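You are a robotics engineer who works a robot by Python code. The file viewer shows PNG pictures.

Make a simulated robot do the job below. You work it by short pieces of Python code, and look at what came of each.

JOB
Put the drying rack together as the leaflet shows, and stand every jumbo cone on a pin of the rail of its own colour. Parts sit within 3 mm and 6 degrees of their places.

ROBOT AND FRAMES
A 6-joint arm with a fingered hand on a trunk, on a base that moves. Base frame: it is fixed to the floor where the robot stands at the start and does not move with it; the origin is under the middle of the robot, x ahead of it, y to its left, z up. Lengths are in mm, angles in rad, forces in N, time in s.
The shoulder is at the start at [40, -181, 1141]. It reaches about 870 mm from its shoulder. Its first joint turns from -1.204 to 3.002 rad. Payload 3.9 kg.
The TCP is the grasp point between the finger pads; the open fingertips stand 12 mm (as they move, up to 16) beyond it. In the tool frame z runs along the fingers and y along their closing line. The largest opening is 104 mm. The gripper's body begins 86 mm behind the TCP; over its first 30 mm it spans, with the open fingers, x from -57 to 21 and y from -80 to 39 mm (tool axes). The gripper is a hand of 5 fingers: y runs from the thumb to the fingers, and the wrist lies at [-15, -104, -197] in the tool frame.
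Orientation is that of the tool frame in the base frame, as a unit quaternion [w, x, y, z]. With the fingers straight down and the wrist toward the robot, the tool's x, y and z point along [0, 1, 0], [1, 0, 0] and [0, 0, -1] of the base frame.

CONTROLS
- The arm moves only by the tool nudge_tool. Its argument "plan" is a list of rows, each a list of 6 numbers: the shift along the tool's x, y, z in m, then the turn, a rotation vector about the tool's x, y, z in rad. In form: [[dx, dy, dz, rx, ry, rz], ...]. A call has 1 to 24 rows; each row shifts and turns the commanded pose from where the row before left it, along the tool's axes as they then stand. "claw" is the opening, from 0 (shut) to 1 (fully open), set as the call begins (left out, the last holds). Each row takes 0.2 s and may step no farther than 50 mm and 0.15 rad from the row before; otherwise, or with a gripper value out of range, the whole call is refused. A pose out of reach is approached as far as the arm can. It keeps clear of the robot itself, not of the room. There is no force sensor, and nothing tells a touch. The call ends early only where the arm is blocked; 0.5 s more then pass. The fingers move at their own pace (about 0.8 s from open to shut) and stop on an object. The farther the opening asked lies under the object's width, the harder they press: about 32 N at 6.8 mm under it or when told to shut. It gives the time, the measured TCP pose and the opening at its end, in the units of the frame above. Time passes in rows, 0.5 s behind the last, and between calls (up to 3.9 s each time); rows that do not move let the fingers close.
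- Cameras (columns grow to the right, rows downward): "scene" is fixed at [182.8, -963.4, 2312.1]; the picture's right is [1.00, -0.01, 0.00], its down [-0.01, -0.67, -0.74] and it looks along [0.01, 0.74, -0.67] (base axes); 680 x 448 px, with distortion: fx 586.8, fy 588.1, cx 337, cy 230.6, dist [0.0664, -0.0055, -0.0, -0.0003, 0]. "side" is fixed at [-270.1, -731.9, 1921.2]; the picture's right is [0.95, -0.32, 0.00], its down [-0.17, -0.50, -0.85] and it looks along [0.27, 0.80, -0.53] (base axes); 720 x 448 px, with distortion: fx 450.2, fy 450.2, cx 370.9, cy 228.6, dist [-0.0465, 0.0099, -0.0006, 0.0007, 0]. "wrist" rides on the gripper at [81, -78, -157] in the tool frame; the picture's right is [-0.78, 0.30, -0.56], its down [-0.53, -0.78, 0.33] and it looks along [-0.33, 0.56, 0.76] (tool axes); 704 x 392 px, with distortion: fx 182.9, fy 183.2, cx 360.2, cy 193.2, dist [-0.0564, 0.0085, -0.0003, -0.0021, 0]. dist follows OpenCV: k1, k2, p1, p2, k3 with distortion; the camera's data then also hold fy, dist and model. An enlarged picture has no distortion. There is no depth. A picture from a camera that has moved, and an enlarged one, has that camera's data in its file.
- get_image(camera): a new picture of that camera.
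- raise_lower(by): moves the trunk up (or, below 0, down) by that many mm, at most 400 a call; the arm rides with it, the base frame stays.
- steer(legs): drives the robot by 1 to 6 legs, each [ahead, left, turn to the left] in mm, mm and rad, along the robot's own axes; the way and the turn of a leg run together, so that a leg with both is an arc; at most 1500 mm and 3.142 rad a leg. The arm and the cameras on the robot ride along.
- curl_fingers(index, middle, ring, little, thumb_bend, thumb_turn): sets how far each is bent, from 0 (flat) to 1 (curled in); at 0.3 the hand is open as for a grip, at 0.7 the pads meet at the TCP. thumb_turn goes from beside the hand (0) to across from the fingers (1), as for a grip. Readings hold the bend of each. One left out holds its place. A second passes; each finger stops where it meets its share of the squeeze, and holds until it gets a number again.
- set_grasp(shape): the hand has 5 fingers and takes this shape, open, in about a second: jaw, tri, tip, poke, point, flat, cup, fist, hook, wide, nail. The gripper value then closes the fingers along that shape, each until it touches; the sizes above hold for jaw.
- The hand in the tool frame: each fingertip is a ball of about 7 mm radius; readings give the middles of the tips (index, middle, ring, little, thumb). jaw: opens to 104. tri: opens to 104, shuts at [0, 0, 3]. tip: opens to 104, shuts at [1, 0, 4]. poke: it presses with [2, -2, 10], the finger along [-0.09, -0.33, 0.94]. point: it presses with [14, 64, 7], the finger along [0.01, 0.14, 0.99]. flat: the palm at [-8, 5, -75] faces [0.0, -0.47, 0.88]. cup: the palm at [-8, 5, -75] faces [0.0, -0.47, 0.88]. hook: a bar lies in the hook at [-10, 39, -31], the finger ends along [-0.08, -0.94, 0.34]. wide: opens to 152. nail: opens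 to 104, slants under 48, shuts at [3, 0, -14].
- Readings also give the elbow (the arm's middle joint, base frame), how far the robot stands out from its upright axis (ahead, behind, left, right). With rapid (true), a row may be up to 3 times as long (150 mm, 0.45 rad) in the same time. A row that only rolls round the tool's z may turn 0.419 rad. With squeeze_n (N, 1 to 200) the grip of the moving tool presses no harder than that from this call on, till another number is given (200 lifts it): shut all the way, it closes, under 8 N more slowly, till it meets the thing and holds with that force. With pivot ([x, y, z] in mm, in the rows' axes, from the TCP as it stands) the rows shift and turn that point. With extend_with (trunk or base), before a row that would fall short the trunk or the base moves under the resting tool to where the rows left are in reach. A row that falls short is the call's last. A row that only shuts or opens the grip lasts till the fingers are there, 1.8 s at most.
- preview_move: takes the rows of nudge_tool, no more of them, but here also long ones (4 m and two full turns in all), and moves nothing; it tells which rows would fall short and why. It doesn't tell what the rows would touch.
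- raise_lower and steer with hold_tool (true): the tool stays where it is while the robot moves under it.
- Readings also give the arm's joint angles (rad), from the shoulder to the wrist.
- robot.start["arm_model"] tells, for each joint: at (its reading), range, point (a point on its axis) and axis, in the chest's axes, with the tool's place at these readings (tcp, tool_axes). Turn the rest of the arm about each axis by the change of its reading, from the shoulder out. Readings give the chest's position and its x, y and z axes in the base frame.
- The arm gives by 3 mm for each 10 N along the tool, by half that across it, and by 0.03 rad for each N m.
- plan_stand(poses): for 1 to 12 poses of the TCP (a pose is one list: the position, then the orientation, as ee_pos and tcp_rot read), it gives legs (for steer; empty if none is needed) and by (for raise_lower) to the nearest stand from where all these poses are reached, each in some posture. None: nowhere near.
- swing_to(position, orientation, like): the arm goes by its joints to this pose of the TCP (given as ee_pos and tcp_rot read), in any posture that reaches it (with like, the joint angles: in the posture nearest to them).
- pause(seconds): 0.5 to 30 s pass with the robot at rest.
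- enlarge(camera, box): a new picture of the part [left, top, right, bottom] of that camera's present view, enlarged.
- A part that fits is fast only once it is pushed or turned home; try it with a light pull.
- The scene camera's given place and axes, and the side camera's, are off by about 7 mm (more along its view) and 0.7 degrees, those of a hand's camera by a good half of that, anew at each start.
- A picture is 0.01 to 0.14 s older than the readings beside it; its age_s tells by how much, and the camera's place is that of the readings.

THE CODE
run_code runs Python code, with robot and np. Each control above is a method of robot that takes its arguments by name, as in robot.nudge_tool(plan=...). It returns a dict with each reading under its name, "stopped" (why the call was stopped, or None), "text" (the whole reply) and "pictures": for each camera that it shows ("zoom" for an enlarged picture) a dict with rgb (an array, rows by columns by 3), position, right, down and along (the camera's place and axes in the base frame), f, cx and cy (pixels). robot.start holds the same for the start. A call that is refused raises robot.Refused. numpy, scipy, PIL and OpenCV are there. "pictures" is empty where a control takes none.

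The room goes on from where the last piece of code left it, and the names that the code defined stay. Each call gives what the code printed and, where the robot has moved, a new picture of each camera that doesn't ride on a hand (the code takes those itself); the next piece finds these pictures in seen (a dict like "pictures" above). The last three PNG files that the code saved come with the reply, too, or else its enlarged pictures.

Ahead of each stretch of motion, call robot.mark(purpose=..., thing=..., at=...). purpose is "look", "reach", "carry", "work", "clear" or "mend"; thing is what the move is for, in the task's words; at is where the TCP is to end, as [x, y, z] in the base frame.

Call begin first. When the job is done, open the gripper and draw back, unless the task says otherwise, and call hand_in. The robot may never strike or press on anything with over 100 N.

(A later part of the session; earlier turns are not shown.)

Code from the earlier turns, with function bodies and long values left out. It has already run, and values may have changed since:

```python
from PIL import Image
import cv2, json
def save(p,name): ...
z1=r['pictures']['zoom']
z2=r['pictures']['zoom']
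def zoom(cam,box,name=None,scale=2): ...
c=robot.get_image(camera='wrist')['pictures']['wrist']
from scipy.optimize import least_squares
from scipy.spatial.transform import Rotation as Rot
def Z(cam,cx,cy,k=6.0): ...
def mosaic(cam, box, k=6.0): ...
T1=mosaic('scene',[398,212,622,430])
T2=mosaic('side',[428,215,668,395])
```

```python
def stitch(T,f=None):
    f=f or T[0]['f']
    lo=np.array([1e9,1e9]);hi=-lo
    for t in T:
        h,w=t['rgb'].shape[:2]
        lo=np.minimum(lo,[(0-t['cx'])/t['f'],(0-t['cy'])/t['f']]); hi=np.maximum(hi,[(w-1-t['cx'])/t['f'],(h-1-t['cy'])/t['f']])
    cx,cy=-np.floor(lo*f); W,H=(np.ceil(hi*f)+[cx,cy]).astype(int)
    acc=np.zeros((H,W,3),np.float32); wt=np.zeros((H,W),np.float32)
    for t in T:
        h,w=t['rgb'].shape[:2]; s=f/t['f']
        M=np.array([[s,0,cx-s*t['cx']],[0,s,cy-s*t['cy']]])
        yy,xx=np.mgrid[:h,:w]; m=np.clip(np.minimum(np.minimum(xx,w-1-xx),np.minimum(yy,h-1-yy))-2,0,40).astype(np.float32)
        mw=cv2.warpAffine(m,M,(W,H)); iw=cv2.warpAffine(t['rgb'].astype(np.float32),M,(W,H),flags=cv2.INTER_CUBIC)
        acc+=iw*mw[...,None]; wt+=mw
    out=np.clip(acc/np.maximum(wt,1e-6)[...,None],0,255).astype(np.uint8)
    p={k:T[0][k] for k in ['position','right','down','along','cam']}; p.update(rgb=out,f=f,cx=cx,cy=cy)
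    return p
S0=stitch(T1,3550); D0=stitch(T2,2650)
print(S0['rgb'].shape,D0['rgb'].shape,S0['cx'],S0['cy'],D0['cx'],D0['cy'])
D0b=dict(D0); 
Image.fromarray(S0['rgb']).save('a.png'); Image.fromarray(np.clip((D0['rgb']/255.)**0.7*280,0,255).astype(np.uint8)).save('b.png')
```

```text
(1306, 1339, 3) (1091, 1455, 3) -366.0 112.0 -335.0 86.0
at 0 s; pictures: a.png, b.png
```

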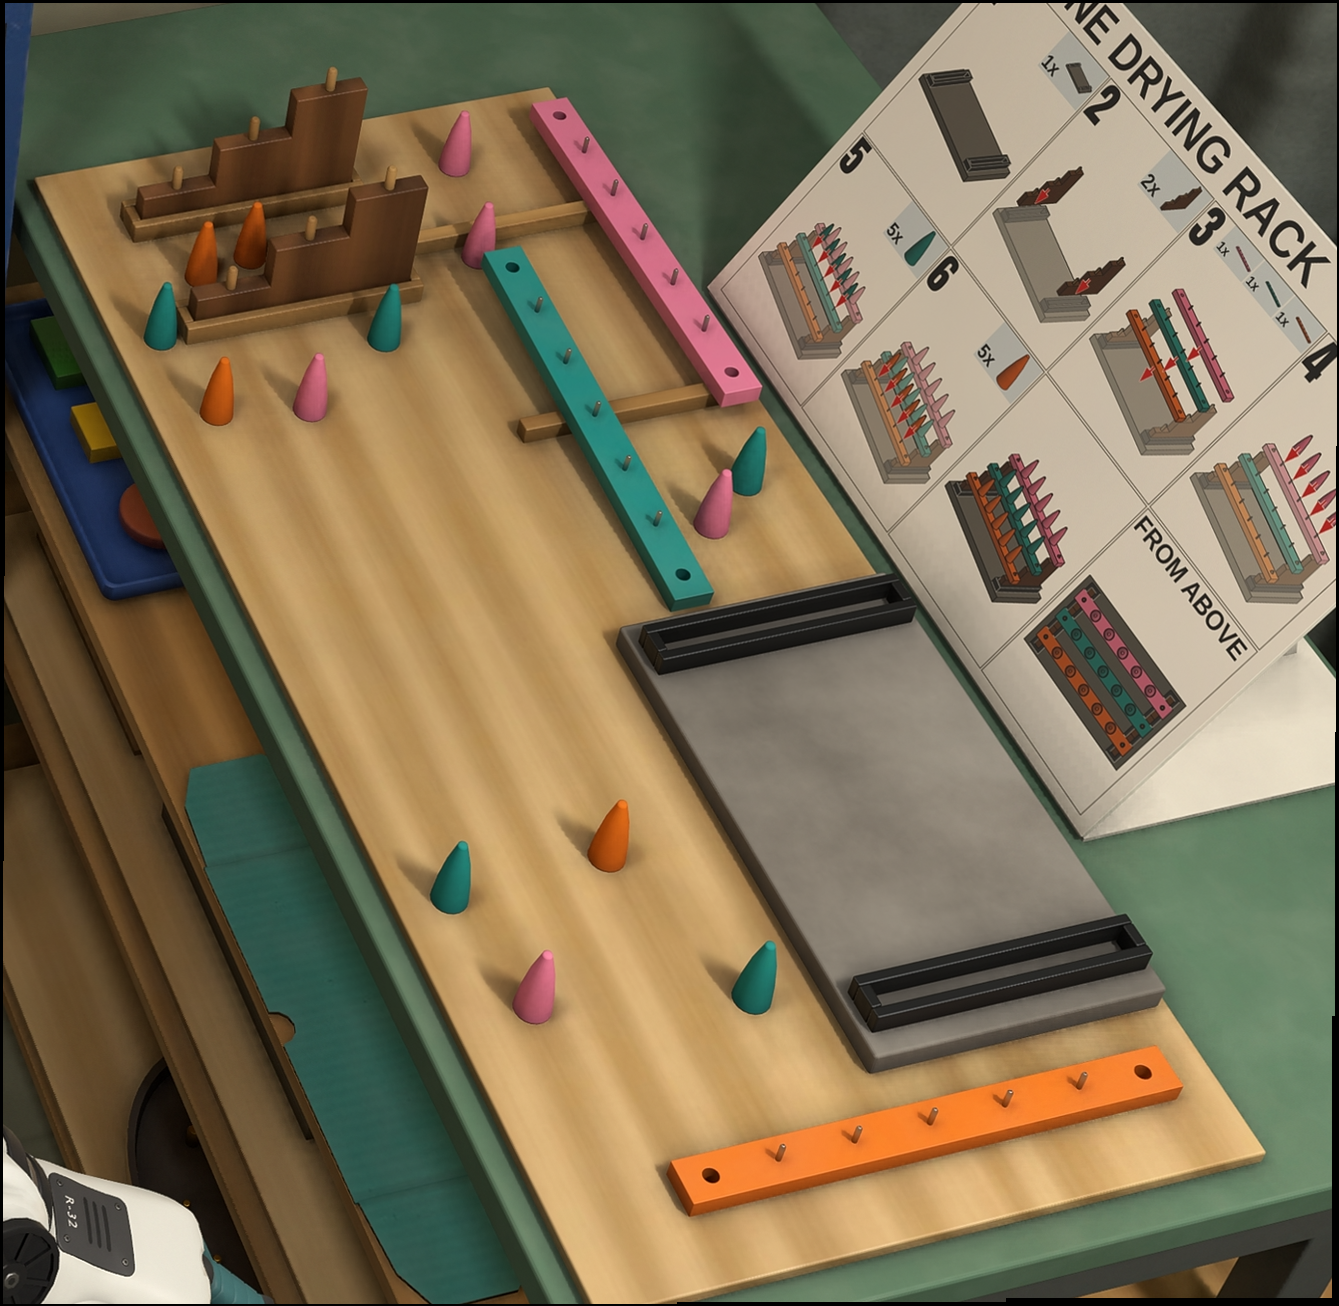

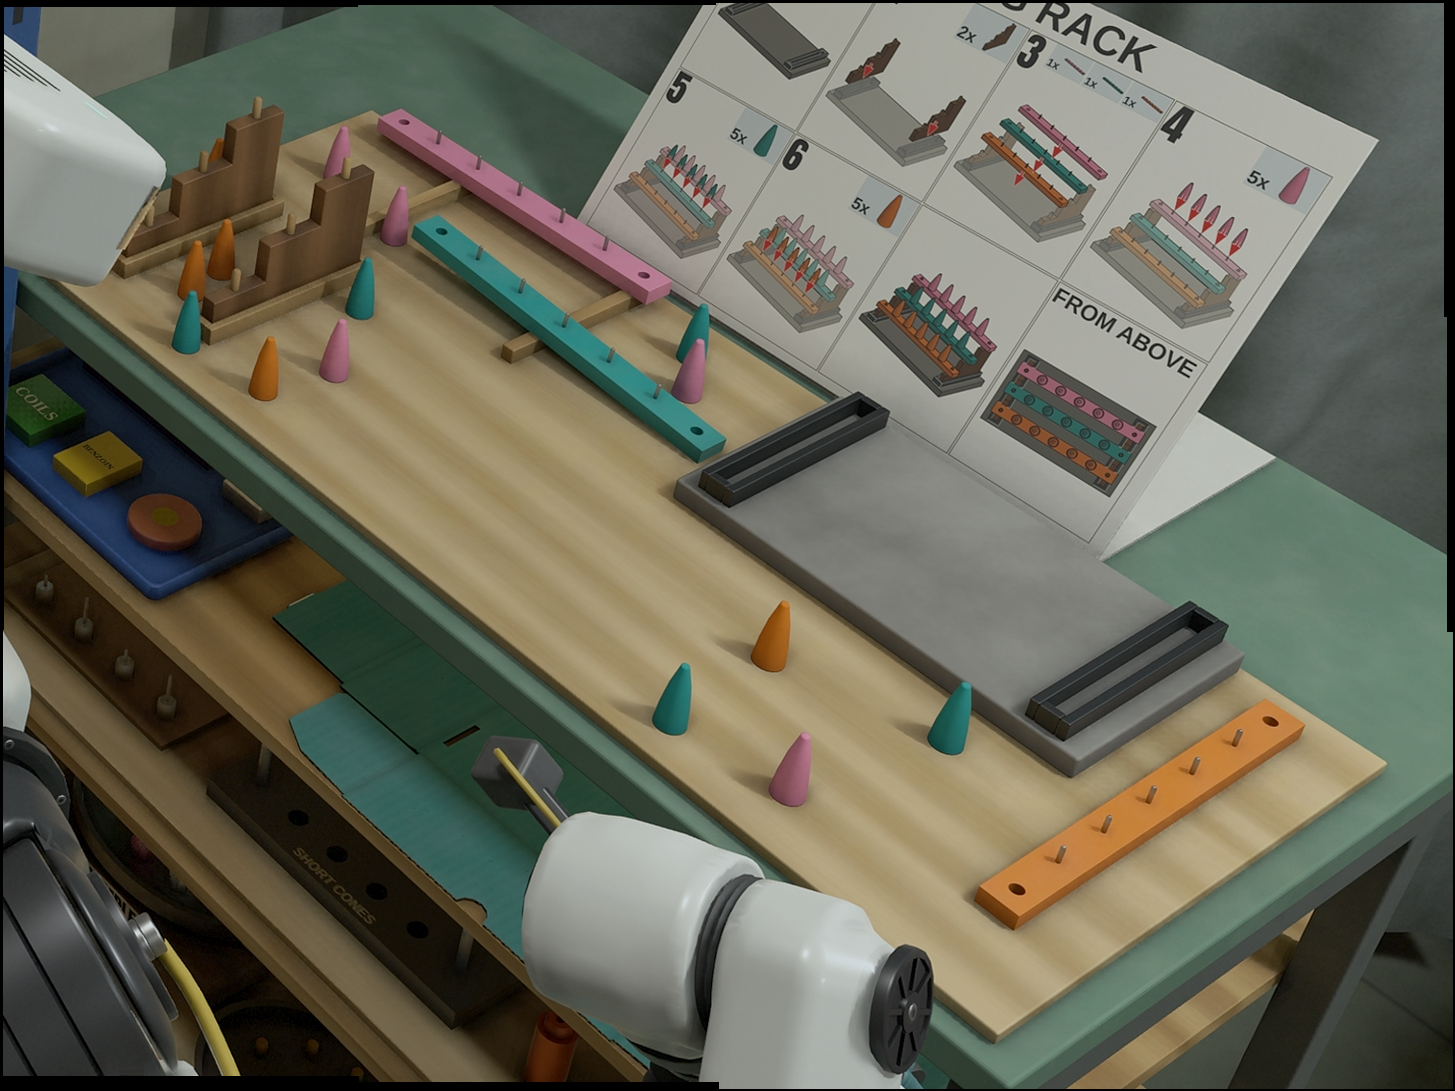

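```python
T3=mosaic('wrist',[190,0,380,135]); W0=stitch(T3,1100)
print(W0['rgb'].shape,W0['cx'],W0['cy'],[t['f'] for t in T3])
Image.fromarray(W0['rgb']).save('a.png')
T4=mosaic('wrist',[310,145,440,310]); W0h=stitch(T4,1100); Image.fromarray(W0h['rgb']).save('b.png'); print(W0h['rgb'].shape,W0h['cx'],W0h['cy'])
def ray(p,u,v):
    d=p['right']*(u-p['cx'])/p['f']+p['down']*(v-p['cy'])/p['f']+p['along']
    return np.array(p['position'],float),d/np.linalg.norm(d)
def proj(p,X):
    X=np.asarray(X,float)-p['position']; z=X@p['along']
    return np.stack([p['cx']+p['f']*(X@p['right'])/z,p['cy']+p['f']*(X@p['down'])/z],-1)
def tri(obs):
    A=np.zeros((3,3));b=np.zeros(3);rs=[]
    for p,u,v in obs:
        o,d=ray(p,u,v);M=np.eye(3)-np.outer(d,d);A+=M;b+=M@o;rs.append((o,M))
    X=np.linalg.solve(A,b);return X,[round(float(np.linalg.norm(M@(X-o))),1) for o,M in rs]
def onz(p,u,v,z):
    o,d=ray(p,u,v);return o+d*(z-o[2])/d[2]
C={'oh1':((710.5,1175.5),(1017,889.5)),'oh2':((1143,1072.5),(1270.5,721.5)),'th1':((512.5,267.5),(441.5,231.5)),'th2':((682.5,574.5),(696.5,430.5)),
'ph1':((559.5,115.5),(404,122)),'ph2':((731.5,372),(643.5,275)),
'P1':((464,114),(344,129)),'P2':((488.5,205),(402,189)),'P3':((319,356),(342.5,322)),'P4':((727,472),(699.5,341)),'P5':((547.5,954),(805,736)),
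'T1':((167,285),(192.5,294)),'T2':((394.5,287),(368.5,260)),'T3':((761.5,430),(704,307)),'T4':((462,845),(685,666)),'T5':((770,944),(965,685)),
'O1':((208,224),(198,242)),'O2':((258,205),(226.5,222)),'O3':((225,360),(271,339)),'O4':((622.5,803),(784.5,604)),
'dA3':((332,70),(258,99)),'dA2':((255,119),(204,153)),'dB3':((391.5,168),(347,159)),'dB2':((312,218),(292,215)),'dB1':((233,267),(236.5,271)),
'bc1':((1265,1153),(1386,764)),'bc2':((550,87.5),(373,111))}
np.set_printoptions(precision=1,suppress=True,linewidth=160)
for k,(a,b) in C.items(): print(k,*tri([(S0,*a),(D0,*b)]))
```

```text
(909, 1300, 3) 1141.0 1261.0 [913.7, 952.6, 944.5, 988.6, 983.7, 1027.5]
(1020, 827, 3) 318.0 294.0
oh1 [694.7 -66.6 838.5] [0.1, 0.1]
oh2 [913.6 -15.9 839.8] [1.1, 1.1]
th1 [708.  500.9 873.2] [1.5, 1.5]
th2 [762.3 289.3 848.8] [1.0, 1.0]
ph1 [764.6 637.5 867.4] [2.2, 2.2]
ph2 [819.4 426.5 862. ] [1.6, 1.6]
P1 [699.6 617.7 887.2] [2.1, 2.1]
P2 [700.1 541.3 884.3] [1.9, 1.9]
P3 [582.2 422.  883. ] [1.2, 1.2]
P4 [791.1 334.8 879.7] [1.3, 1.3]
P5 [632.9  32.8 872.6] [0.0, 0.0]
T1 [503.6 477.6 884.9] [1.1, 1.1]
T2 [633.6 475.1 884. ] [1.3, 1.3]
T3 [817.8 365.7 878.9] [1.8, 1.8]
T4 [602.9  95.3 875. ] [0.1, 0.1]
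T5 [741.2  36.8 872.5] [0.6, 0.6]
O1 [533.  525.  887.6] [1.0, 1.0]
O2 [565.2 543.9 884.3] [1.2, 1.2]
O3 [529.  419.7 883.4] [0.6, 0.6]
O4 [687.8 119.6 874.4] [0.5, 0.5]
dA3 [608.4 592.6 945.8] [1.6, 1.6]
dA2 [565.5 583.4 916.1] [1.5, 1.5]
dB3 [629.7 511.2 943. ] [1.5, 1.5]
dB2 [586.6 501.2 913.9] [1.4, 1.4]
dB1 [543.3 491.1 885.2] [1.4, 1.4]
bc1 [963.7 -51.7 825.9] [1.5, 1.5]
bc2 [773.1 688.2 844.8] [2.6, 2.6]
at 0 s; pictures: a.png, b.png
```

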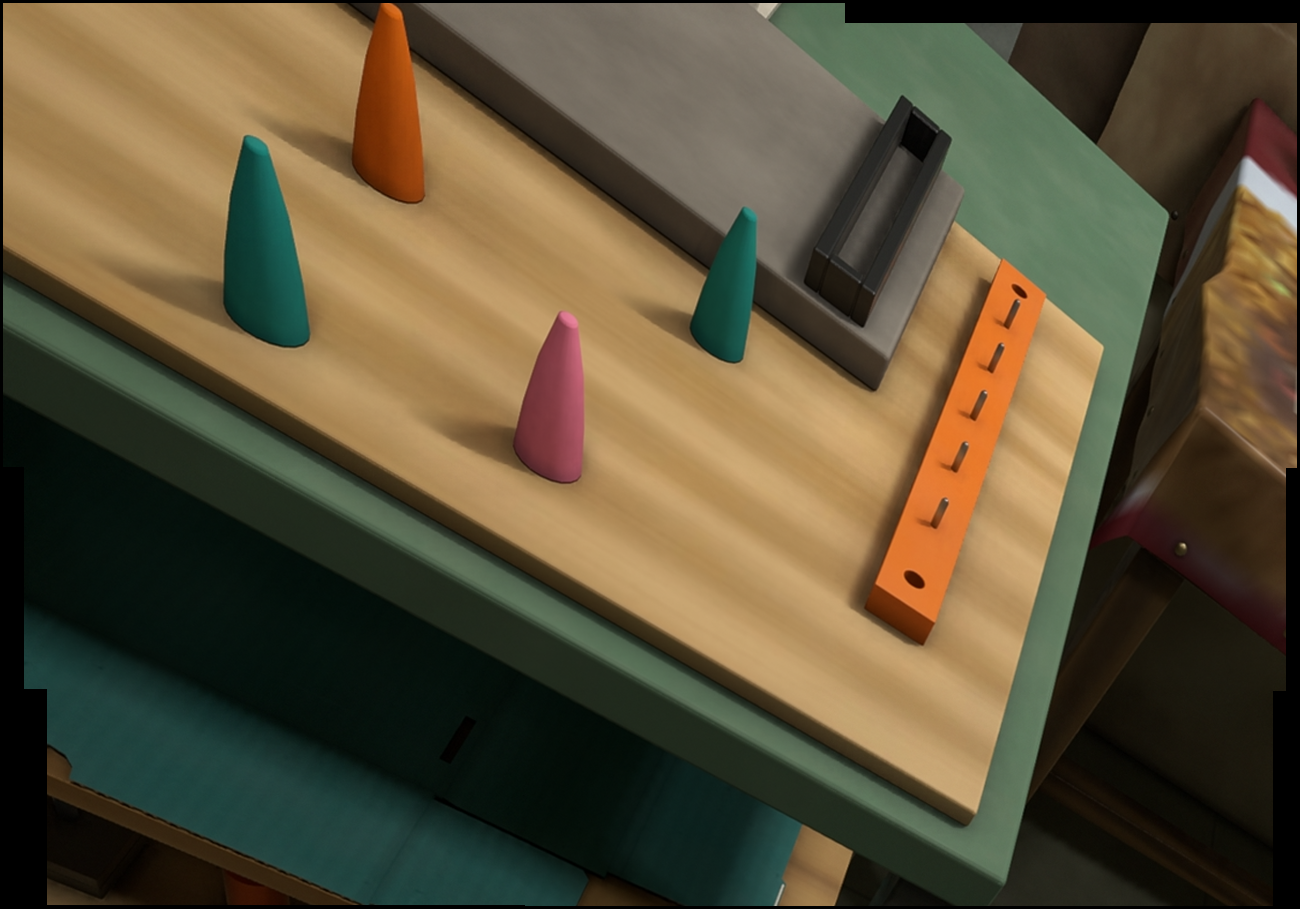

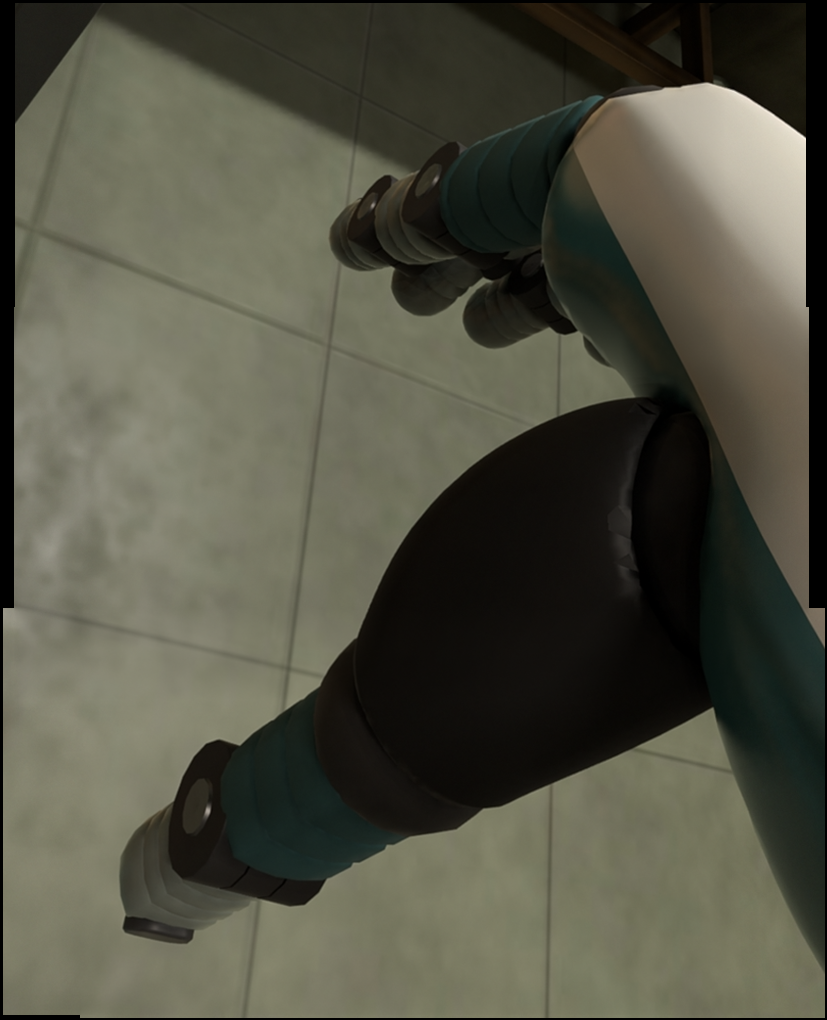

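```python
CW={'oh1':(914,579),'oh2':(1019,291),'P5':(568,319),'T4':(255,143),'T5':(747.5,213),'O4':(390.5,9),'bc1':(1103,347),'bc3':(974,814)}
C['bc3']=(None,(997,1035)); C['bc4']=((36,178),None)
CAL={'scene':np.zeros(6),'side':np.zeros(6),'wrist':np.zeros(6)}
def Rof(p):
    R=np.array([p['right'],p['down'],p['along']],float).T
    U,_,Vt=np.linalg.svd(R); return U@Vt
def cor(p,cal=None):
    c=(cal or CAL)[p['cam']]
    R=Rof(p); q=dict(p); q['position']=np.array(p['position'],float)+R@c[:3]
    R2=R@Rot.from_rotvec(c[3:]).as_matrix(); q['right'],q['down'],q['along']=R2.T
    return q
names=list(C)
def obs_of(k):
    o=[]
    if C[k][0]: o.append((S0,*C[k][0]))
    if C[k][1]: o.append((D0,*C[k][1]))
    if k in CW: o.append((W0,*CW[k]))
    return o
X0=np.array([tri(obs_of(k))[0] if len(obs_of(k))>1 else onz(*obs_of(k)[0],835) for k in names])
SIG={'scene':np.array([5,5,8,.008,.008,.008]),'side':np.array([5,5,8,.008,.008,.008]),'wrist':np.array([2.5,2.5,4,.0045,.0045,.0045])}
def res(x):
    cal={'scene':x[:6],'side':x[6:12],'wrist':x[12:18]}; X=dict(zip(names,x[18:].reshape(-1,3)))
    P={id(p):cor(p,cal) for p in (S0,D0,W0)}
    r=[cal[k]/SIG[k] for k in cal]
    for k in names:
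        for p,u,v in obs_of(k): r.append((proj(P[id(p)],X[k])-[u,v])/0.7)
    tips=np.array([X[k][2] for k in names if k[0] in 'PTO']); r.append((tips-tips.mean())/0.3)
    b=np.array([X[k][2] for k in names if k[:2]=='bc']); r.append((b-b.mean())/0.3)
    L=[np.linalg.norm(X[a+'h1']-X[a+'h2']) for a in 'otp']; r.append((np.array(L)-np.mean(L))/0.2)
    r.append(np.array([X['oh1'][2]-X['oh2'][2],X['dA3'][2]-X['dB3'][2],X['dA2'][2]-X['dB2'][2]])/0.3)
    return np.concatenate(r)
sol=least_squares(res,np.r_[np.zeros(18),X0.ravel()],x_scale='jac')
x=sol.x; CAL={'scene':x[:6].copy(),'side':x[6:12].copy(),'wrist':x[12:18].copy()}; PT=dict(zip(names,x[18:].reshape(-1,3)))
cov=np.linalg.inv(sol.jac.T@sol.jac); sd=np.sqrt(np.diag(cov))
print(sol.cost*2,len(sol.fun)-len(x))
for k in CAL: print(k,CAL[k][:3],np.degrees(CAL[k][3:]).round(2).tolist())
for i,k in enumerate(names): print(k,PT[k],sd[18+3*i:21+3*i])
print([np.linalg.norm(PT[a+'h1']-PT[a+'h2']) for a in 'otp'])
```

```text
18.943011537760206 65
scene [ 0.5 -2.5  3.1] [-0.03, 0.37, 0.36]
side [-0.6  0.8 -2.2] [-0.09, -0.08, -0.1]
wrist [0.2 0.2 0.9] [-0.07, -0.42, -0.03]
oh1 [709.7 -56.4 818.5] [3.9 3.2 3.9]
oh2 [932.8  -4.9 818.5] [4.8 3.8 4. ]
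th1 [733.6 534.6 839.4] [4.9 5.4 4.1]
th2 [785.  312.3 820. ] [4.7 4.6 4.1]
ph1 [794.1 678.1 830.4] [5.4 6.2 4.2]
ph2 [845.8 455.1 830.6] [5.2 5.3 4.1]
P1 [727.4 658.5 850.3] [5.1 6.  3.9]
P2 [726.1 576.9 850.2] [5.  5.6 3.9]
P3 [604.  453.4 850.2] [4.3 4.8 3.9]
P4 [815.4 360.  850.3] [4.8 4.7 3.9]
P5 [648.8  46.6 850.3] [3.8 3.3 3.9]
T1 [524.5 512.9 850.2] [4.3 5.1 3.9]
T2 [657.3 508.7 850.3] [4.6 5.2 3.9]
T3 [842.4 390.9 850.2] [5.  4.9 3.9]
T4 [619.8 112.4 850.3] [3.8 3.5 3.9]
T5 [758.8  50.1 850.3] [4.2 3.5 3.9]
O1 [556.  564.3 850.3] [4.4 5.4 3.9]
O2 [587.8 580.2 850.2] [4.6 5.5 3.9]
O3 [549.6 451.7 850.2] [4.2 4.8 3.9]
O4 [706.  136.3 850.1] [4.1 3.7 3.9]
dA3 [633.4 632.8 910.9] [4.8 5.8 3.9]
dA2 [589.3 623.6 880.3] [4.7 5.7 4. ]
dB3 [653.5 545.9 910.8] [4.7 5.3 3.9]
dB2 [609.6 536.5 880.3] [4.5 5.3 4. ]
dB1 [565.3 526.7 850.4] [4.4 5.4 4.1]
bc1 [982.3 -42.6 806.2] [5.  3.9 4. ]
bc2 [803.7 731.4 806.2] [5.6 6.7 4. ]
bc3 [ 643.5 -120.6  806.1] [3.6 3.1 4. ]
bc4 [465.8 653.6 806.2] [4.5 6.  4. ]
[np.float64(228.96949805794839), np.float64(228.96748922094682), np.float64(228.96363520840163)]
at 0 s; pictures: none, as the robot has not moved
```

```python
def crop(p,box,s=4,gam=1.0,grid=None,overlay=None):
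    l,t,r,b=[int(v) for v in box]
    M=np.array([[s,0,-l*s],[0,s,-t*s]],float)
    im=cv2.warpAffine(p['rgb'],M,(int((r-l)*s),int((b-t)*s)),flags=cv2.INTER_CUBIC)
    im=np.clip((im/255.)**gam*255,0,255).astype(np.uint8).copy()
    if grid:
        for x in range(l//grid*grid+grid,r,grid):
            cv2.line(im,(int((x-l)*s),0),(int((x-l)*s),8),(255,255,0),1); cv2.putText(im,str(x),(int((x-l)*s)-12,22),0,0.4,(255,255,0),1)
        for y in range(t//grid*grid+grid,b,grid):
            cv2.line(im,(0,int((y-t)*s)),(8,int((y-t)*s)),(255,255,0),1); cv2.putText(im,str(y),(10,int((y-t)*s)+4),0,0.4,(255,255,0),1)
    if overlay is not None:
        for pts,col in overlay:
            for u,v in np.atleast_2d(pts):
                if np.isfinite(u) and abs(u)<1e5 and abs(v)<1e5: cv2.circle(im,(int(round((u-l)*s*16)),int(round((v-t)*s*16))),16,col,-1,cv2.LINE_AA,4)
    return im
def sv(im,n): Image.fromarray(im).save(n)
sv(np.vstack([crop(S0,[830,895,1180,1085],4,0.55,20),crop(S0,[600,560,950,690],4,0.55,20)]),'a.png')
sv(np.hstack([crop(W0,[790,80,980,400],4,0.55,20),crop(W0,[850,340,1010,660],4,0.8,20)]),'b.png')
sv(crop(S0,[110,55,450,360],4,0.8,20),'c.png')
```

```text
at 0 s; pictures: a.png, b.png, c.png
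```

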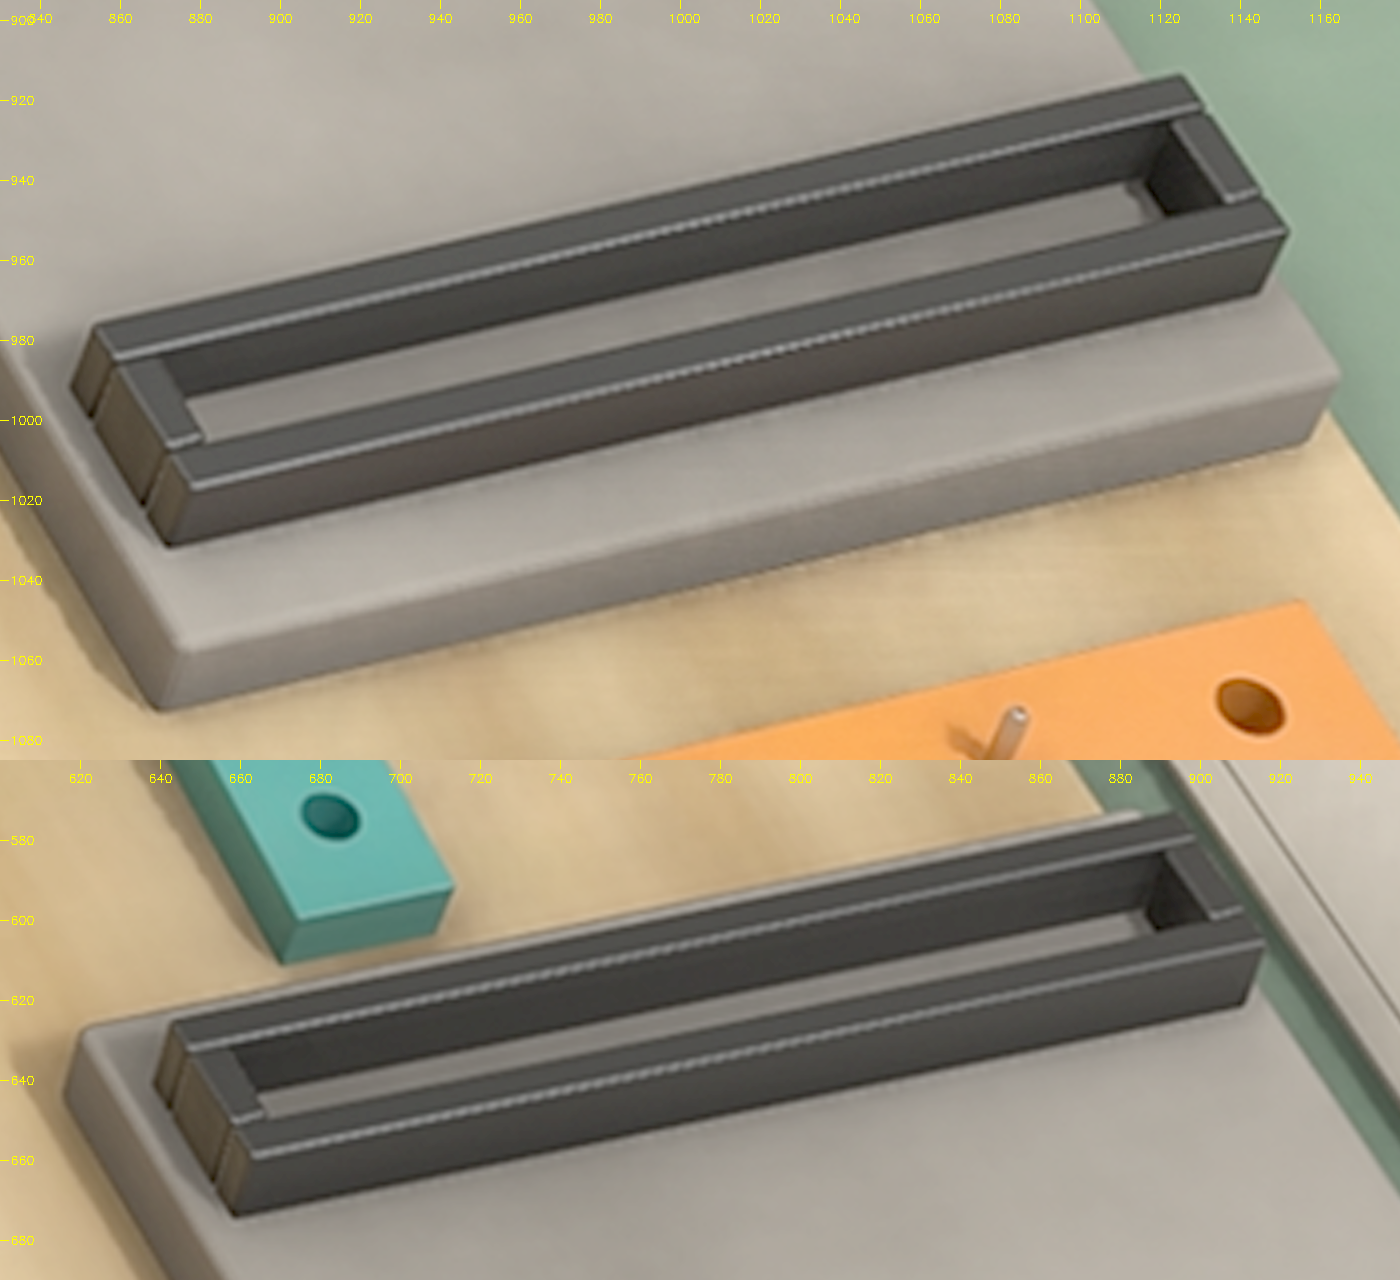

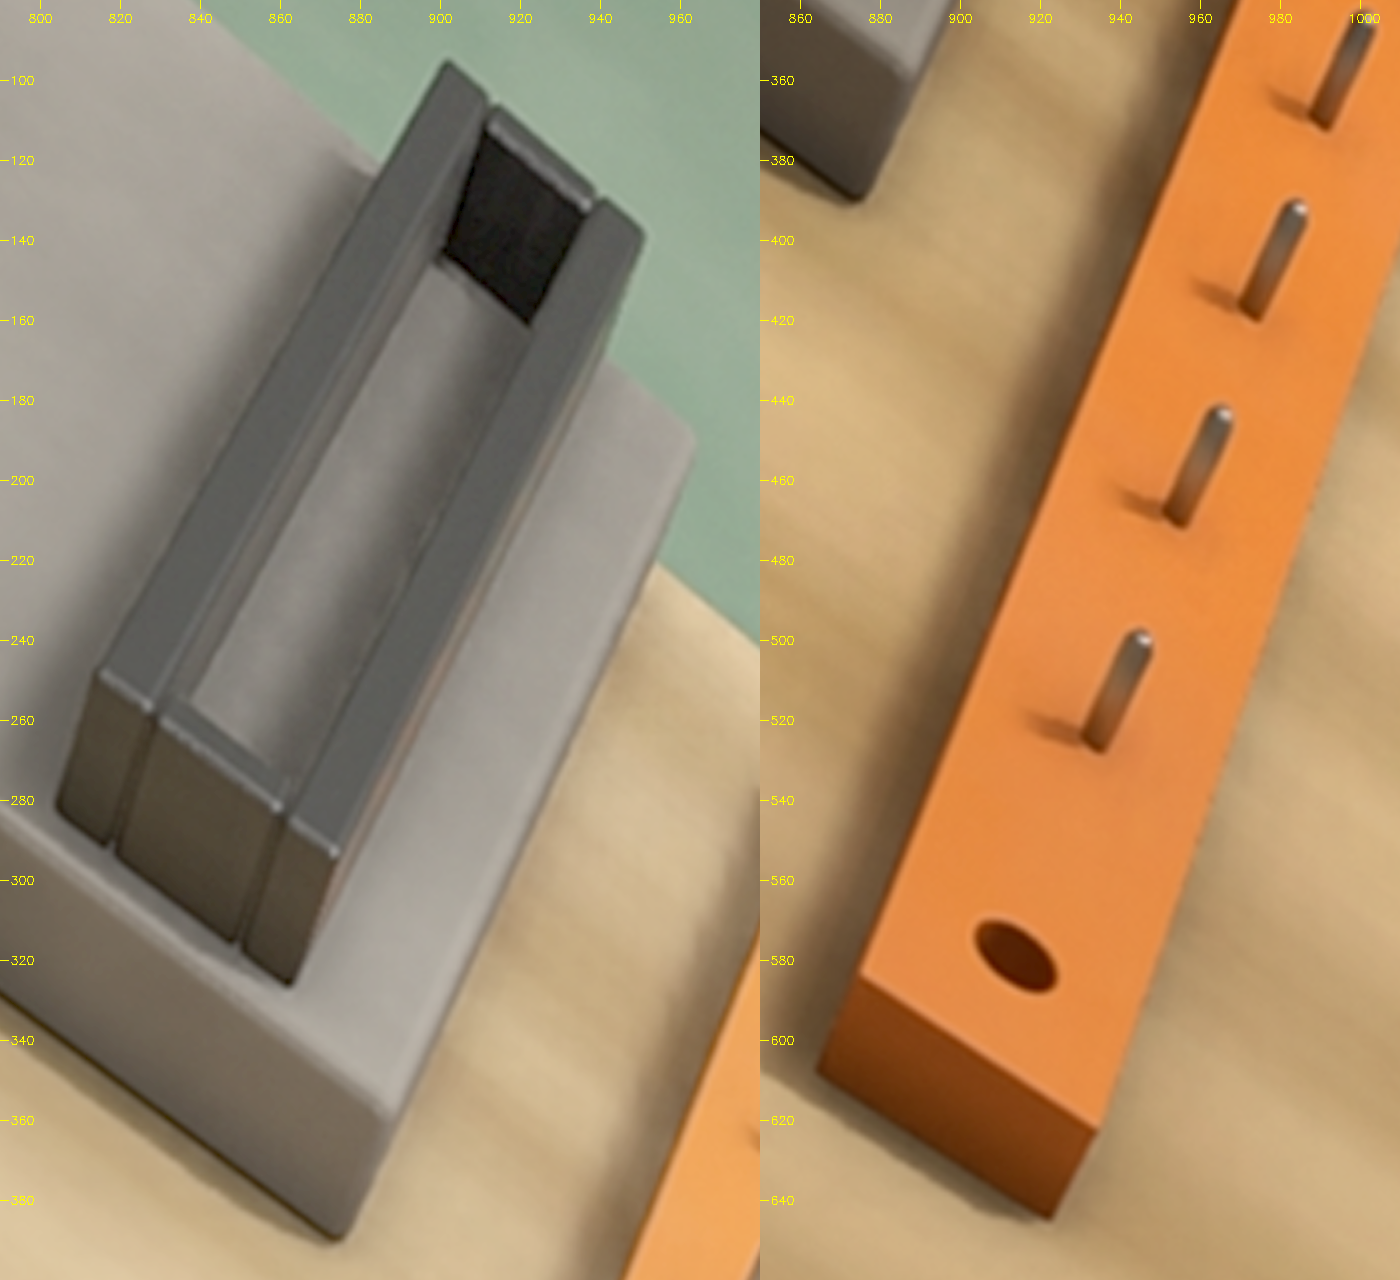

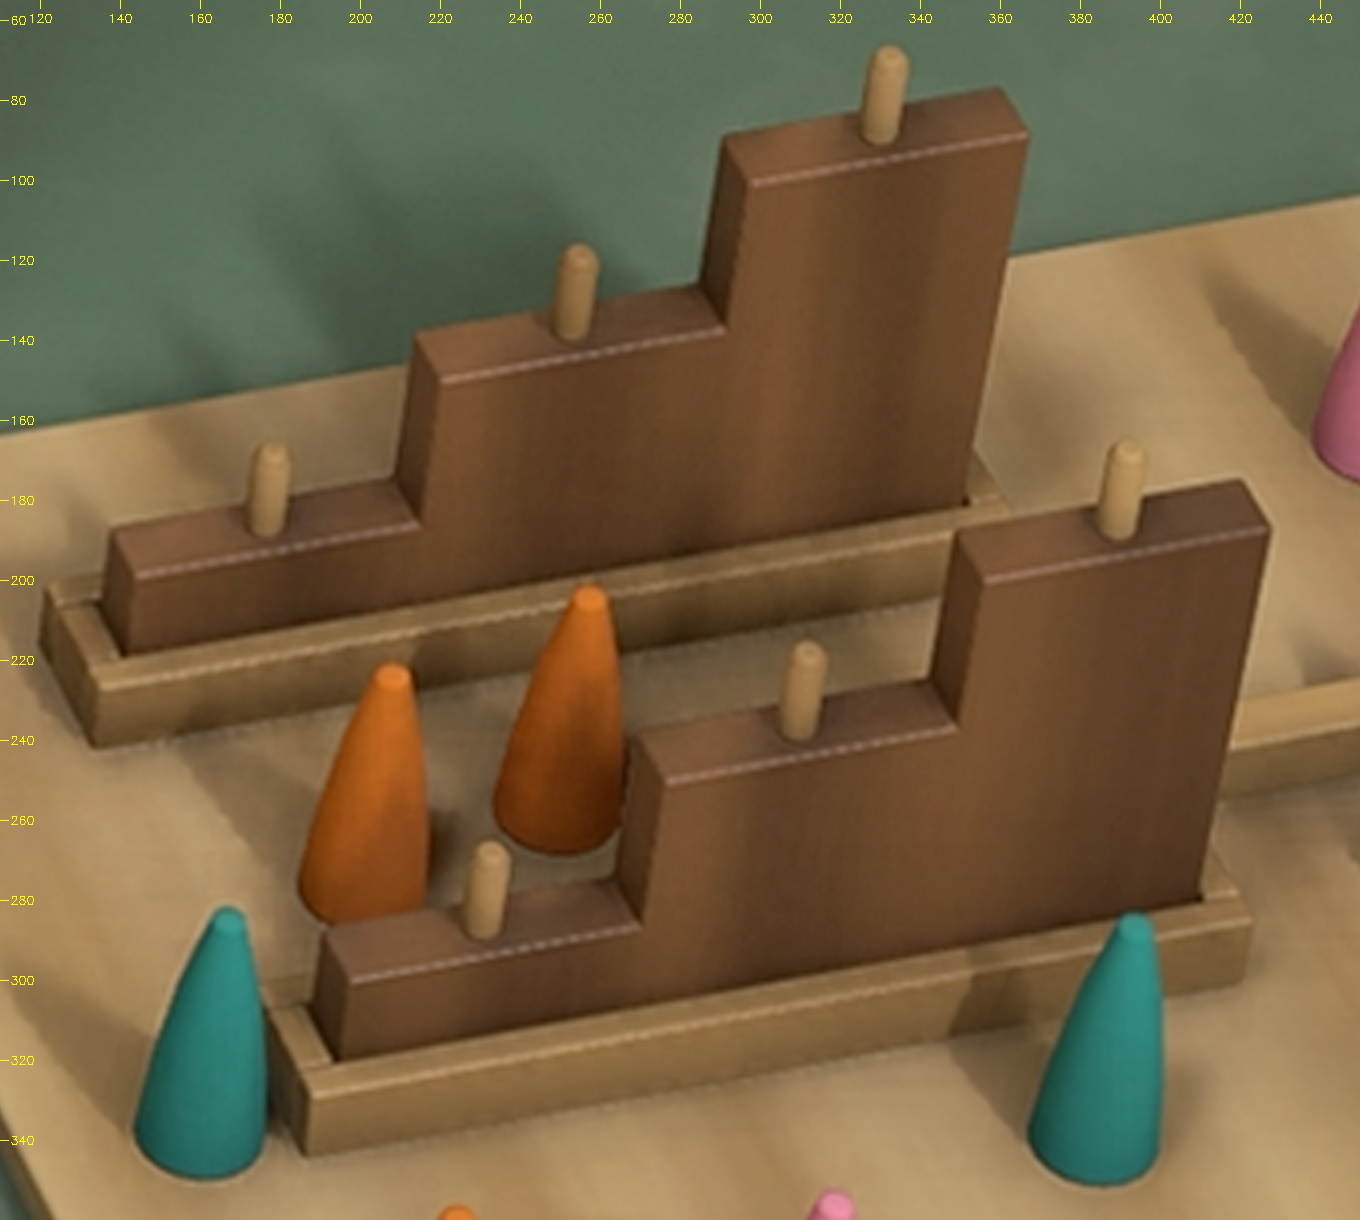

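```python
TH=np.radians(13.0); RT=Rot.from_euler('z',TH).as_matrix(); ZB=806.2
def tf(X): return (np.asarray(X)-[0,0,ZB])@RT
def ft(U): return np.asarray(U)@RT.T+[0,0,ZB]
S=cor(S0);D=cor(D0);W=cor(W0)
for k in PT: print(k,tf(PT[k]))
def A(x,y): return (830+x/4,895+y/4)
def B(x,y): return (600+x/4,560+(y-760)/4)
def Wc(x,y): return (790+x/4,80+y/4)
def Cc(x,y): return (110+x/4,55+y/4)
print('near socket')
for n,a,w in [('top out far-left(v+,u-)',(97,324),(100,672)),('top out v-,u-',(193,486),(338,855)),('top v+,u+',(1183,73),(447,58)),('top v-,u+',(1288,229),(647,232)),('bot v-,u-',(168,547),(292,989)),('bot v+,u-',(70,385),(54,806)),
  ('plate bot v-,u-',(160,712),(340,1243)),('plate top v-,u-',(186,650),(393,1118)),('plate top v-,u+',(1340,372),(698,435)),('in top v+,u+',(1172,120),(487,125)),('in bot',(1143,178),(442,258))]:
    X,e=tri([(S,*A(*a)),(W,*Wc(*w))]); print(n,tf(X),e)
```

```text
oh1 [ 678.8 -214.6   12.3]
oh2 [ 907.8 -214.7   12.3]
th1 [835.1 355.9  33.2]
th2 [835.2 127.7  13.8]
ph1 [926.3 482.1  24.2]
ph2 [926.5 253.1  24.4]
P1 [856.9 478.   44.1]
P2 [837.3 398.8  44. ]
P3 [690.5 305.9  44. ]
P4 [875.5 167.3  44.1]
P5 [ 642.7 -100.6   44.1]
T1 [626.4 381.8  44. ]
T2 [754.9 347.8  44.1]
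T3 [908.8 191.4  44. ]
T4 [629.2 -29.9  44.1]
T5 [ 750.6 -121.9   44.1]
O1 [668.7 424.8  44.1]
O2 [703.2 433.1  44. ]
O3 [637.2 316.5  44. ]
O4 [718.5 -26.   43.9]
dA3 [759.6 474.1 104.7]
dA2 [714.5 475.   74.1]
dB3 [759.5 384.9 104.6]
dB2 [714.7 385.6  74.1]
dB1 [669.3 386.1  44.2]
bc1 [ 947.5 -262.4    0. ]
bc2 [947.6 531.9  -0. ]
bc3 [ 599.9 -262.3   -0.1]
bc4 [600.9 532.1  -0. ]
near socket
top out far-left(v+,u-) [ 789.6 -140.6   29.4] [0.3, 0.3]
top out v-,u- [ 789.3 -164.5   29.9] [0.2, 0.2]
top v+,u+ [ 938.5 -140.4   29.7] [0.2, 0.2]
top v-,u+ [ 938.  -164.6   30.2] [0.4, 0.4]
bot v-,u- [ 789.2 -164.7   17. ] [0.3, 0.3]
bot v+,u- [ 789.2 -140.4   16.8] [0.1, 0.1]
plate bot v-,u- [ 785.4 -176.9    1.2] [0.2, 0.2]
plate top v-,u- [ 785.2 -177.2   15. ] [0.2, 0.2]
plate top v-,u+ [ 942.1 -176.8   16.2] [0.2, 0.2]
in top v+,u+ [ 933.4 -146.4   29.5] [0.4, 0.4]
in bot [ 933.6 -146.2   16.5] [0.7, 0.7]
at 0 s; pictures: none, as the robot has not moved
```

```python
src=r'''
import numpy as np, cv2
from scipy.spatial.transform import Rotation as Rot
from scipy import ndimage as ndi
# ---- shapes: edges (P,T) in object frame and occluder primitives
def seg(a,b,step=4.0,m=1.5):
    a=np.array(a,float);b=np.array(b,float);L=np.linalg.norm(b-a)
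    n=max(2,int(round(seg_n(L,step))));t=np.linspace(m/L,1-m/L,n)[:,None]
    return a+(b-a)*t,np.tile((b-a)/L,(n,1))
def seg_n(L,step): return L/step
def segn(a,b,n,m=1.5):
    a=np.array(a,float);b=np.array(b,float);L=np.linalg.norm(b-a);t=np.linspace(m/L,1-m/L,n)[:,None]
    return a+(b-a)*t,np.tile((b-a)/L,(n,1))
def boxe(lo,hi,n,bottom=True,m=1.5):
    E=[]
    for ax in range(3):
        o=[i for i in range(3) if i!=ax]
        for s0 in (lo,hi):
            for s1 in (lo,hi):
                a=np.zeros(3);a[o[0]]=s0[o[0]];a[o[1]]=s1[o[1]];b=a.copy();a[ax]=lo[ax];b[ax]=hi[ax]
                if not bottom and ax!=2 and a[2]==lo[2]: continue
                E.append(segn(a,b,n[ax],m))
    return E
def circ(c,r,n):
    t=np.arange(n)*2*np.pi/n
    return np.c_[c[0]+r*np.cos(t),c[1]+r*np.sin(t),np.full(n,c[2])],np.c_[-np.sin(t),np.cos(t),0*t]
def silh(c,hs,rs,sl,eye):
    # silhouette of a surface of revolution about z at c; sl=dr/dh
    hs=np.asarray(hs,float);rs=np.asarray(rs,float)*np.ones(len(hs));sl=np.asarray(sl,float)*np.ones(len(hs))
    e=eye-np.array(c,float);rho=np.hypot(e[0],e[1]);ph=np.arctan2(e[1],e[0])
    k=np.clip((rs+sl*(e[2]-hs))/rho,-0.999,0.999);E=[]
    for s in (1,-1):
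        t=ph+s*np.arccos(k)
        P=np.c_[c[0]+rs*np.cos(t),c[1]+rs*np.sin(t),c[2]+hs];T=np.c_[sl*np.cos(t),sl*np.sin(t),np.ones(len(t))]
        E.append((P,T))
    return E
def cone_r(h,d):
    s=np.asarray(h)/d['cH']; return d['cR']+(d['cr']-d['cR'])*s+d['cb']*4*s*(1-s)+d['cb2']*s*(1-s)*(1-2*s)*4
def shape(kind,d,eye):
    E=[];O=[]
    if kind=='cone':
        hs=np.linspace(0.05,0.95,16)*d['cH'];r=cone_r(hs,d);sl=(cone_r(hs+.5,d)-cone_r(hs-.5,d))
        E+=silh((0,0,0),hs,r,sl,eye);E.append(circ((0,0,0.2),d['cR']-0.1,36))
        ph=np.arctan2(eye[1],eye[0])+np.pi+np.linspace(-1.0,1.0,7)
        E.append((np.c_[d['cr']*np.cos(ph),d['cr']*np.sin(ph),np.full(7,d['cH'])],np.c_[-np.sin(ph),np.cos(ph),0*ph]))
        O.append(('cone',))
    elif kind=='rail':  # x along, origin at bottom centre
        L,Wd,H=d['rL']/2,d['rW']/2,d['rH']
        E+=boxe((-L,-Wd,0),(L,Wd,H),(40,7,4));O.append(('box',(-L,-Wd,0),(L,Wd,H)))
        for s in (-1,1): E.append(circ((s*d['span']/2,0,H),d['hr'],16))
        for i in range(-2,3):
            E+=silh((i*d['pp'],0,H),np.linspace(2,d['pH']-2,4),d['pr'],0,eye)
            ph=np.arctan2(eye[1],eye[0]-i*d['pp'])
            for hh,a,rr in ((d['pH'],ph+np.pi,d['pr']*0.7),(0,ph,d['pr'])):
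                t=a+np.array([-.4,.4]);E.append((np.c_[i*d['pp']+rr*np.cos(t),rr*np.sin(t),np.full(2,H+hh)],np.c_[-np.sin(t),np.cos(t),0*t]))
    elif kind=='side': # x along (high step at +x), origin bottom centre
        a=d['sp'];t=d['sT']/2;L=d['sL']/2;hs=[d['sH'],d['sH']+d['sS'],d['sH']+2*d['sS']];xs=[-L,-a/2,a/2,L]
        pr=[(-L,0),(-L,hs[0]),(xs[1],hs[0]),(xs[1],hs[1]),(xs[2],hs[1]),(xs[2],hs[2]),(L,hs[2]),(L,0)];ns=[8,10,8,10,8,10,20,30]
        for i,(x,z) in enumerate(pr):
            x2,z2=pr[(i+1)%8]
            for s in (-t,t): E.append(segn((x,s,z),(x2,s,z2),ns[i]))
            E.append(segn((x,-t,z),(x,t,z),4))
        for i in range(3):
            O.append(('box',(xs[i],-t,0),(L,t,hs[i])));c=((i-1)*a,0,hs[i])
            E+=silh(c,np.linspace(2,d['dH']-3,5),d['dr'],0,eye)
            ph=np.arctan2(eye[1],eye[0]-c[0])
            for hh,aa,rr in ((d['dH'],ph+np.pi,d['dr']*0.6),(0,ph,d['dr'])):
                tt=aa+np.array([-.5,0,.5]);E.append((np.c_[c[0]+rr*np.cos(tt),rr*np.sin(tt),np.full(3,c[2]+hh)],np.c_[-np.sin(tt),np.cos(tt),0*tt]))
            O.append(('box',(c[0]-2,-2,c[2]),(c[0]+2,2,c[2]+d['dH']-1.5)))
    elif kind=='base': # x across (u), y along (v)
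        a,b,h=d['bW']/2,d['bL']/2,d['bH'];E+=boxe((-a,-b,0),(a,b,h),(20,30,3),m=4);O.append(('box',(-a,-b,0),(a,b,h)))
        for s in (-1,1):
            y=s*d['span']/2;oa,ob,ia,ib,H=d['kL']/2,d['kW']/2,d['kl']/2,d['kw']/2,h+d['kH']
            E+=boxe((-oa,y-ob,h),(oa,y+ob,H),(24,6,4));E+=boxe((-ia,y-ib,h),(ia,y+ib,H),(24,4,4))
            O+=[('box',(-oa,y-ob,h),(oa,y-ib,H)),('box',(-oa,y+ib,h),(oa,y+ob,H)),('box',(-oa,y-ob,h),(-ia,y+ob,H)),('box',(ia,y-ob,h),(oa,y+ob,H))]
    elif kind=='board':
        a,b=d['wW']/2,d['wL']/2
        for p,q,n in (((-a,-b,0),(a,-b,0),30),((a,-b,0),(a,b,0),60),((a,b,0),(-a,b,0),30),((-a,b,0),(-a,-b,0),60)): E.append(segn(p,q,n,4))
    elif kind=='holder':
        oa,ob,H=d['oL']/2,d['oW']/2,d['oH'];E+=boxe((-oa,-ob,0),(oa,ob,H),(24,6,4));O.append(('box',(-oa,-ob,0),(oa,ob,H)))
    elif kind=='batten':
        oa,ob,H=d['tL']/2,d['tW']/2,d['tH'];E+=boxe((-oa,-ob,0),(oa,ob,H),(24,3,3));O.append(('box',(-oa,-ob,0),(oa,ob,H)))
    return np.vstack([e[0] for e in E]),np.vstack([e[1] for e in E]),O
def hidden(P,eye,O,d,eps=0.35):
    # P, eye in the occluder's frame
    V=eye-P;n=np.linalg.norm(V,axis=1);V=V/n[:,None];hid=np.zeros(len(P),bool)
    for o in O:
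        if o[0]=='box':
            lo=np.array(o[1])+eps;hi=np.array(o[2])-eps
            with np.errstate(divide='ignore',invalid='ignore'):
                t1=(lo-P)/V;t2=(hi-P)/V
            tn=np.minimum(t1,t2).max(1);tx=np.maximum(t1,t2).min(1);hid|=(tx>tn)&(tx>0)&(tn<n)
        else:
            hs=np.linspace(0.6,d['cH']-0.5,45);r=cone_r(hs,d)-eps-0.1
            with np.errstate(divide='ignore',invalid='ignore'):
                t=(hs[None]-P[:,2:3])/V[:,2:3]
            x=P[:,0:1]+t*V[:,0:1];y=P[:,1:2]+t*V[:,1:2];hid|=((x*x+y*y<r*r)&(t>0)).any(1)
    return hid
'''
open('mdl.py','w').write(src); exec(src)
DIM=dict(cH=44.3,cR=10.0,cr=2.6,cb=1.0,cb2=0.0,rL=255,rW=24,rH=12.1,span=229,hr=4.2,pp=38,pH=11,pr=1.5,sp=45,sT=12,sL=135.3,sH=30,sS=30.2,dH=15,dr=3,
 bW=157.5,bL=278,bH=16,kL=149.5,kW=24.5,kl=139,kw=14,kH=14,wW=347,wL=794.4,oL=146,oW=23,oH=14,tL=140,tW=12,tH=12)
def mk(kind,U,yaw=0,pitch=0):
    return dict(kind=kind,p=ft(U),R=RT@Rot.from_euler('ZY',[yaw,pitch],degrees=True).as_matrix())
OBJ={}
for k in PT:
    if k[0] in 'PTO': U=tf(PT[k]);U[2]=0;OBJ[k]=mk('cone',U)
OBJ['ro']=mk('rail',[793.3,-214.65,0]);OBJ['rp']=mk('rail',[926.4,367.6,12.1],90);OBJ['rt']=mk('rail',[835.15,242.8,11.4],90,-4.86)
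OBJ['sA']=mk('side',[714.5,474.9,0],-1.0);OBJ['sB']=mk('side',[714.5,385.5,0],-0.8)
OBJ['base']=mk('base',[863.8,-38,0]);OBJ['board']=mk('board',[773.9,134.8,0])
OBJ['hA']=mk('holder',[714.5,474.9,0],-1.0);OBJ['hB']=mk('holder',[714.5,385.5,0],-0.8)
for n,a in [('near batten top',[(S,517.5,419),(D,501,347)]),('top2',[(S,522.5,428.5),(D,511.5,352.5)]),('bot2',[(S,521,443),(D,509.5,363)])]: print(n,tf(tri(a)[0]),tri(a)[1])
print('far batten', tf(onz(S,500,217,ZB+12)),tf(onz(S,500,226,ZB+12)), tf(onz(D,370,216,ZB+12)))
print('O5',tf(onz(D,219,140,ZB+44)))
for n,a in [('leaf BL',[(S,708,287),(D,579,221)]),('leaf BR',[(S,1083,839),(D,1102,559)])]: print(n,tf(tri(a)[0]),tri(a)[1])
z1['cam']='scene';z2['cam']='side'
for n,a in [('leaf TL',[(cor(z1),373,20),(cor(z2),236,38)]),('leaf TR',[(cor(z1),581,254),(cor(z2),577,199)])]: print(n,tf(tri(a)[0]),tri(a)[1])
```

```text
near batten top [799.4 261.2   8.8] [0.5, 0.5]
top2 [796.8 250.3  12.5] [0.7, 0.7]
bot2 [796.9 249.3   2.9] [0.4, 0.4]
far batten [858.9 417.5  12. ] [855.5 410.2  12. ] [830.1 416.9  12. ]
O5 [768.5 515.1  44. ]
leaf BL [954.9 333.1  10.9] [0.9, 0.9]
leaf BR [959.5 -78.8   4.1] [0.4, 0.4]
leaf TL [1109.8  342.8  257.1] [0.2, 0.2]
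leaf TR [1115.2  -73.7  255. ] [0.2, 0.2]
at 0 s; pictures: none, as the robot has not moved
```

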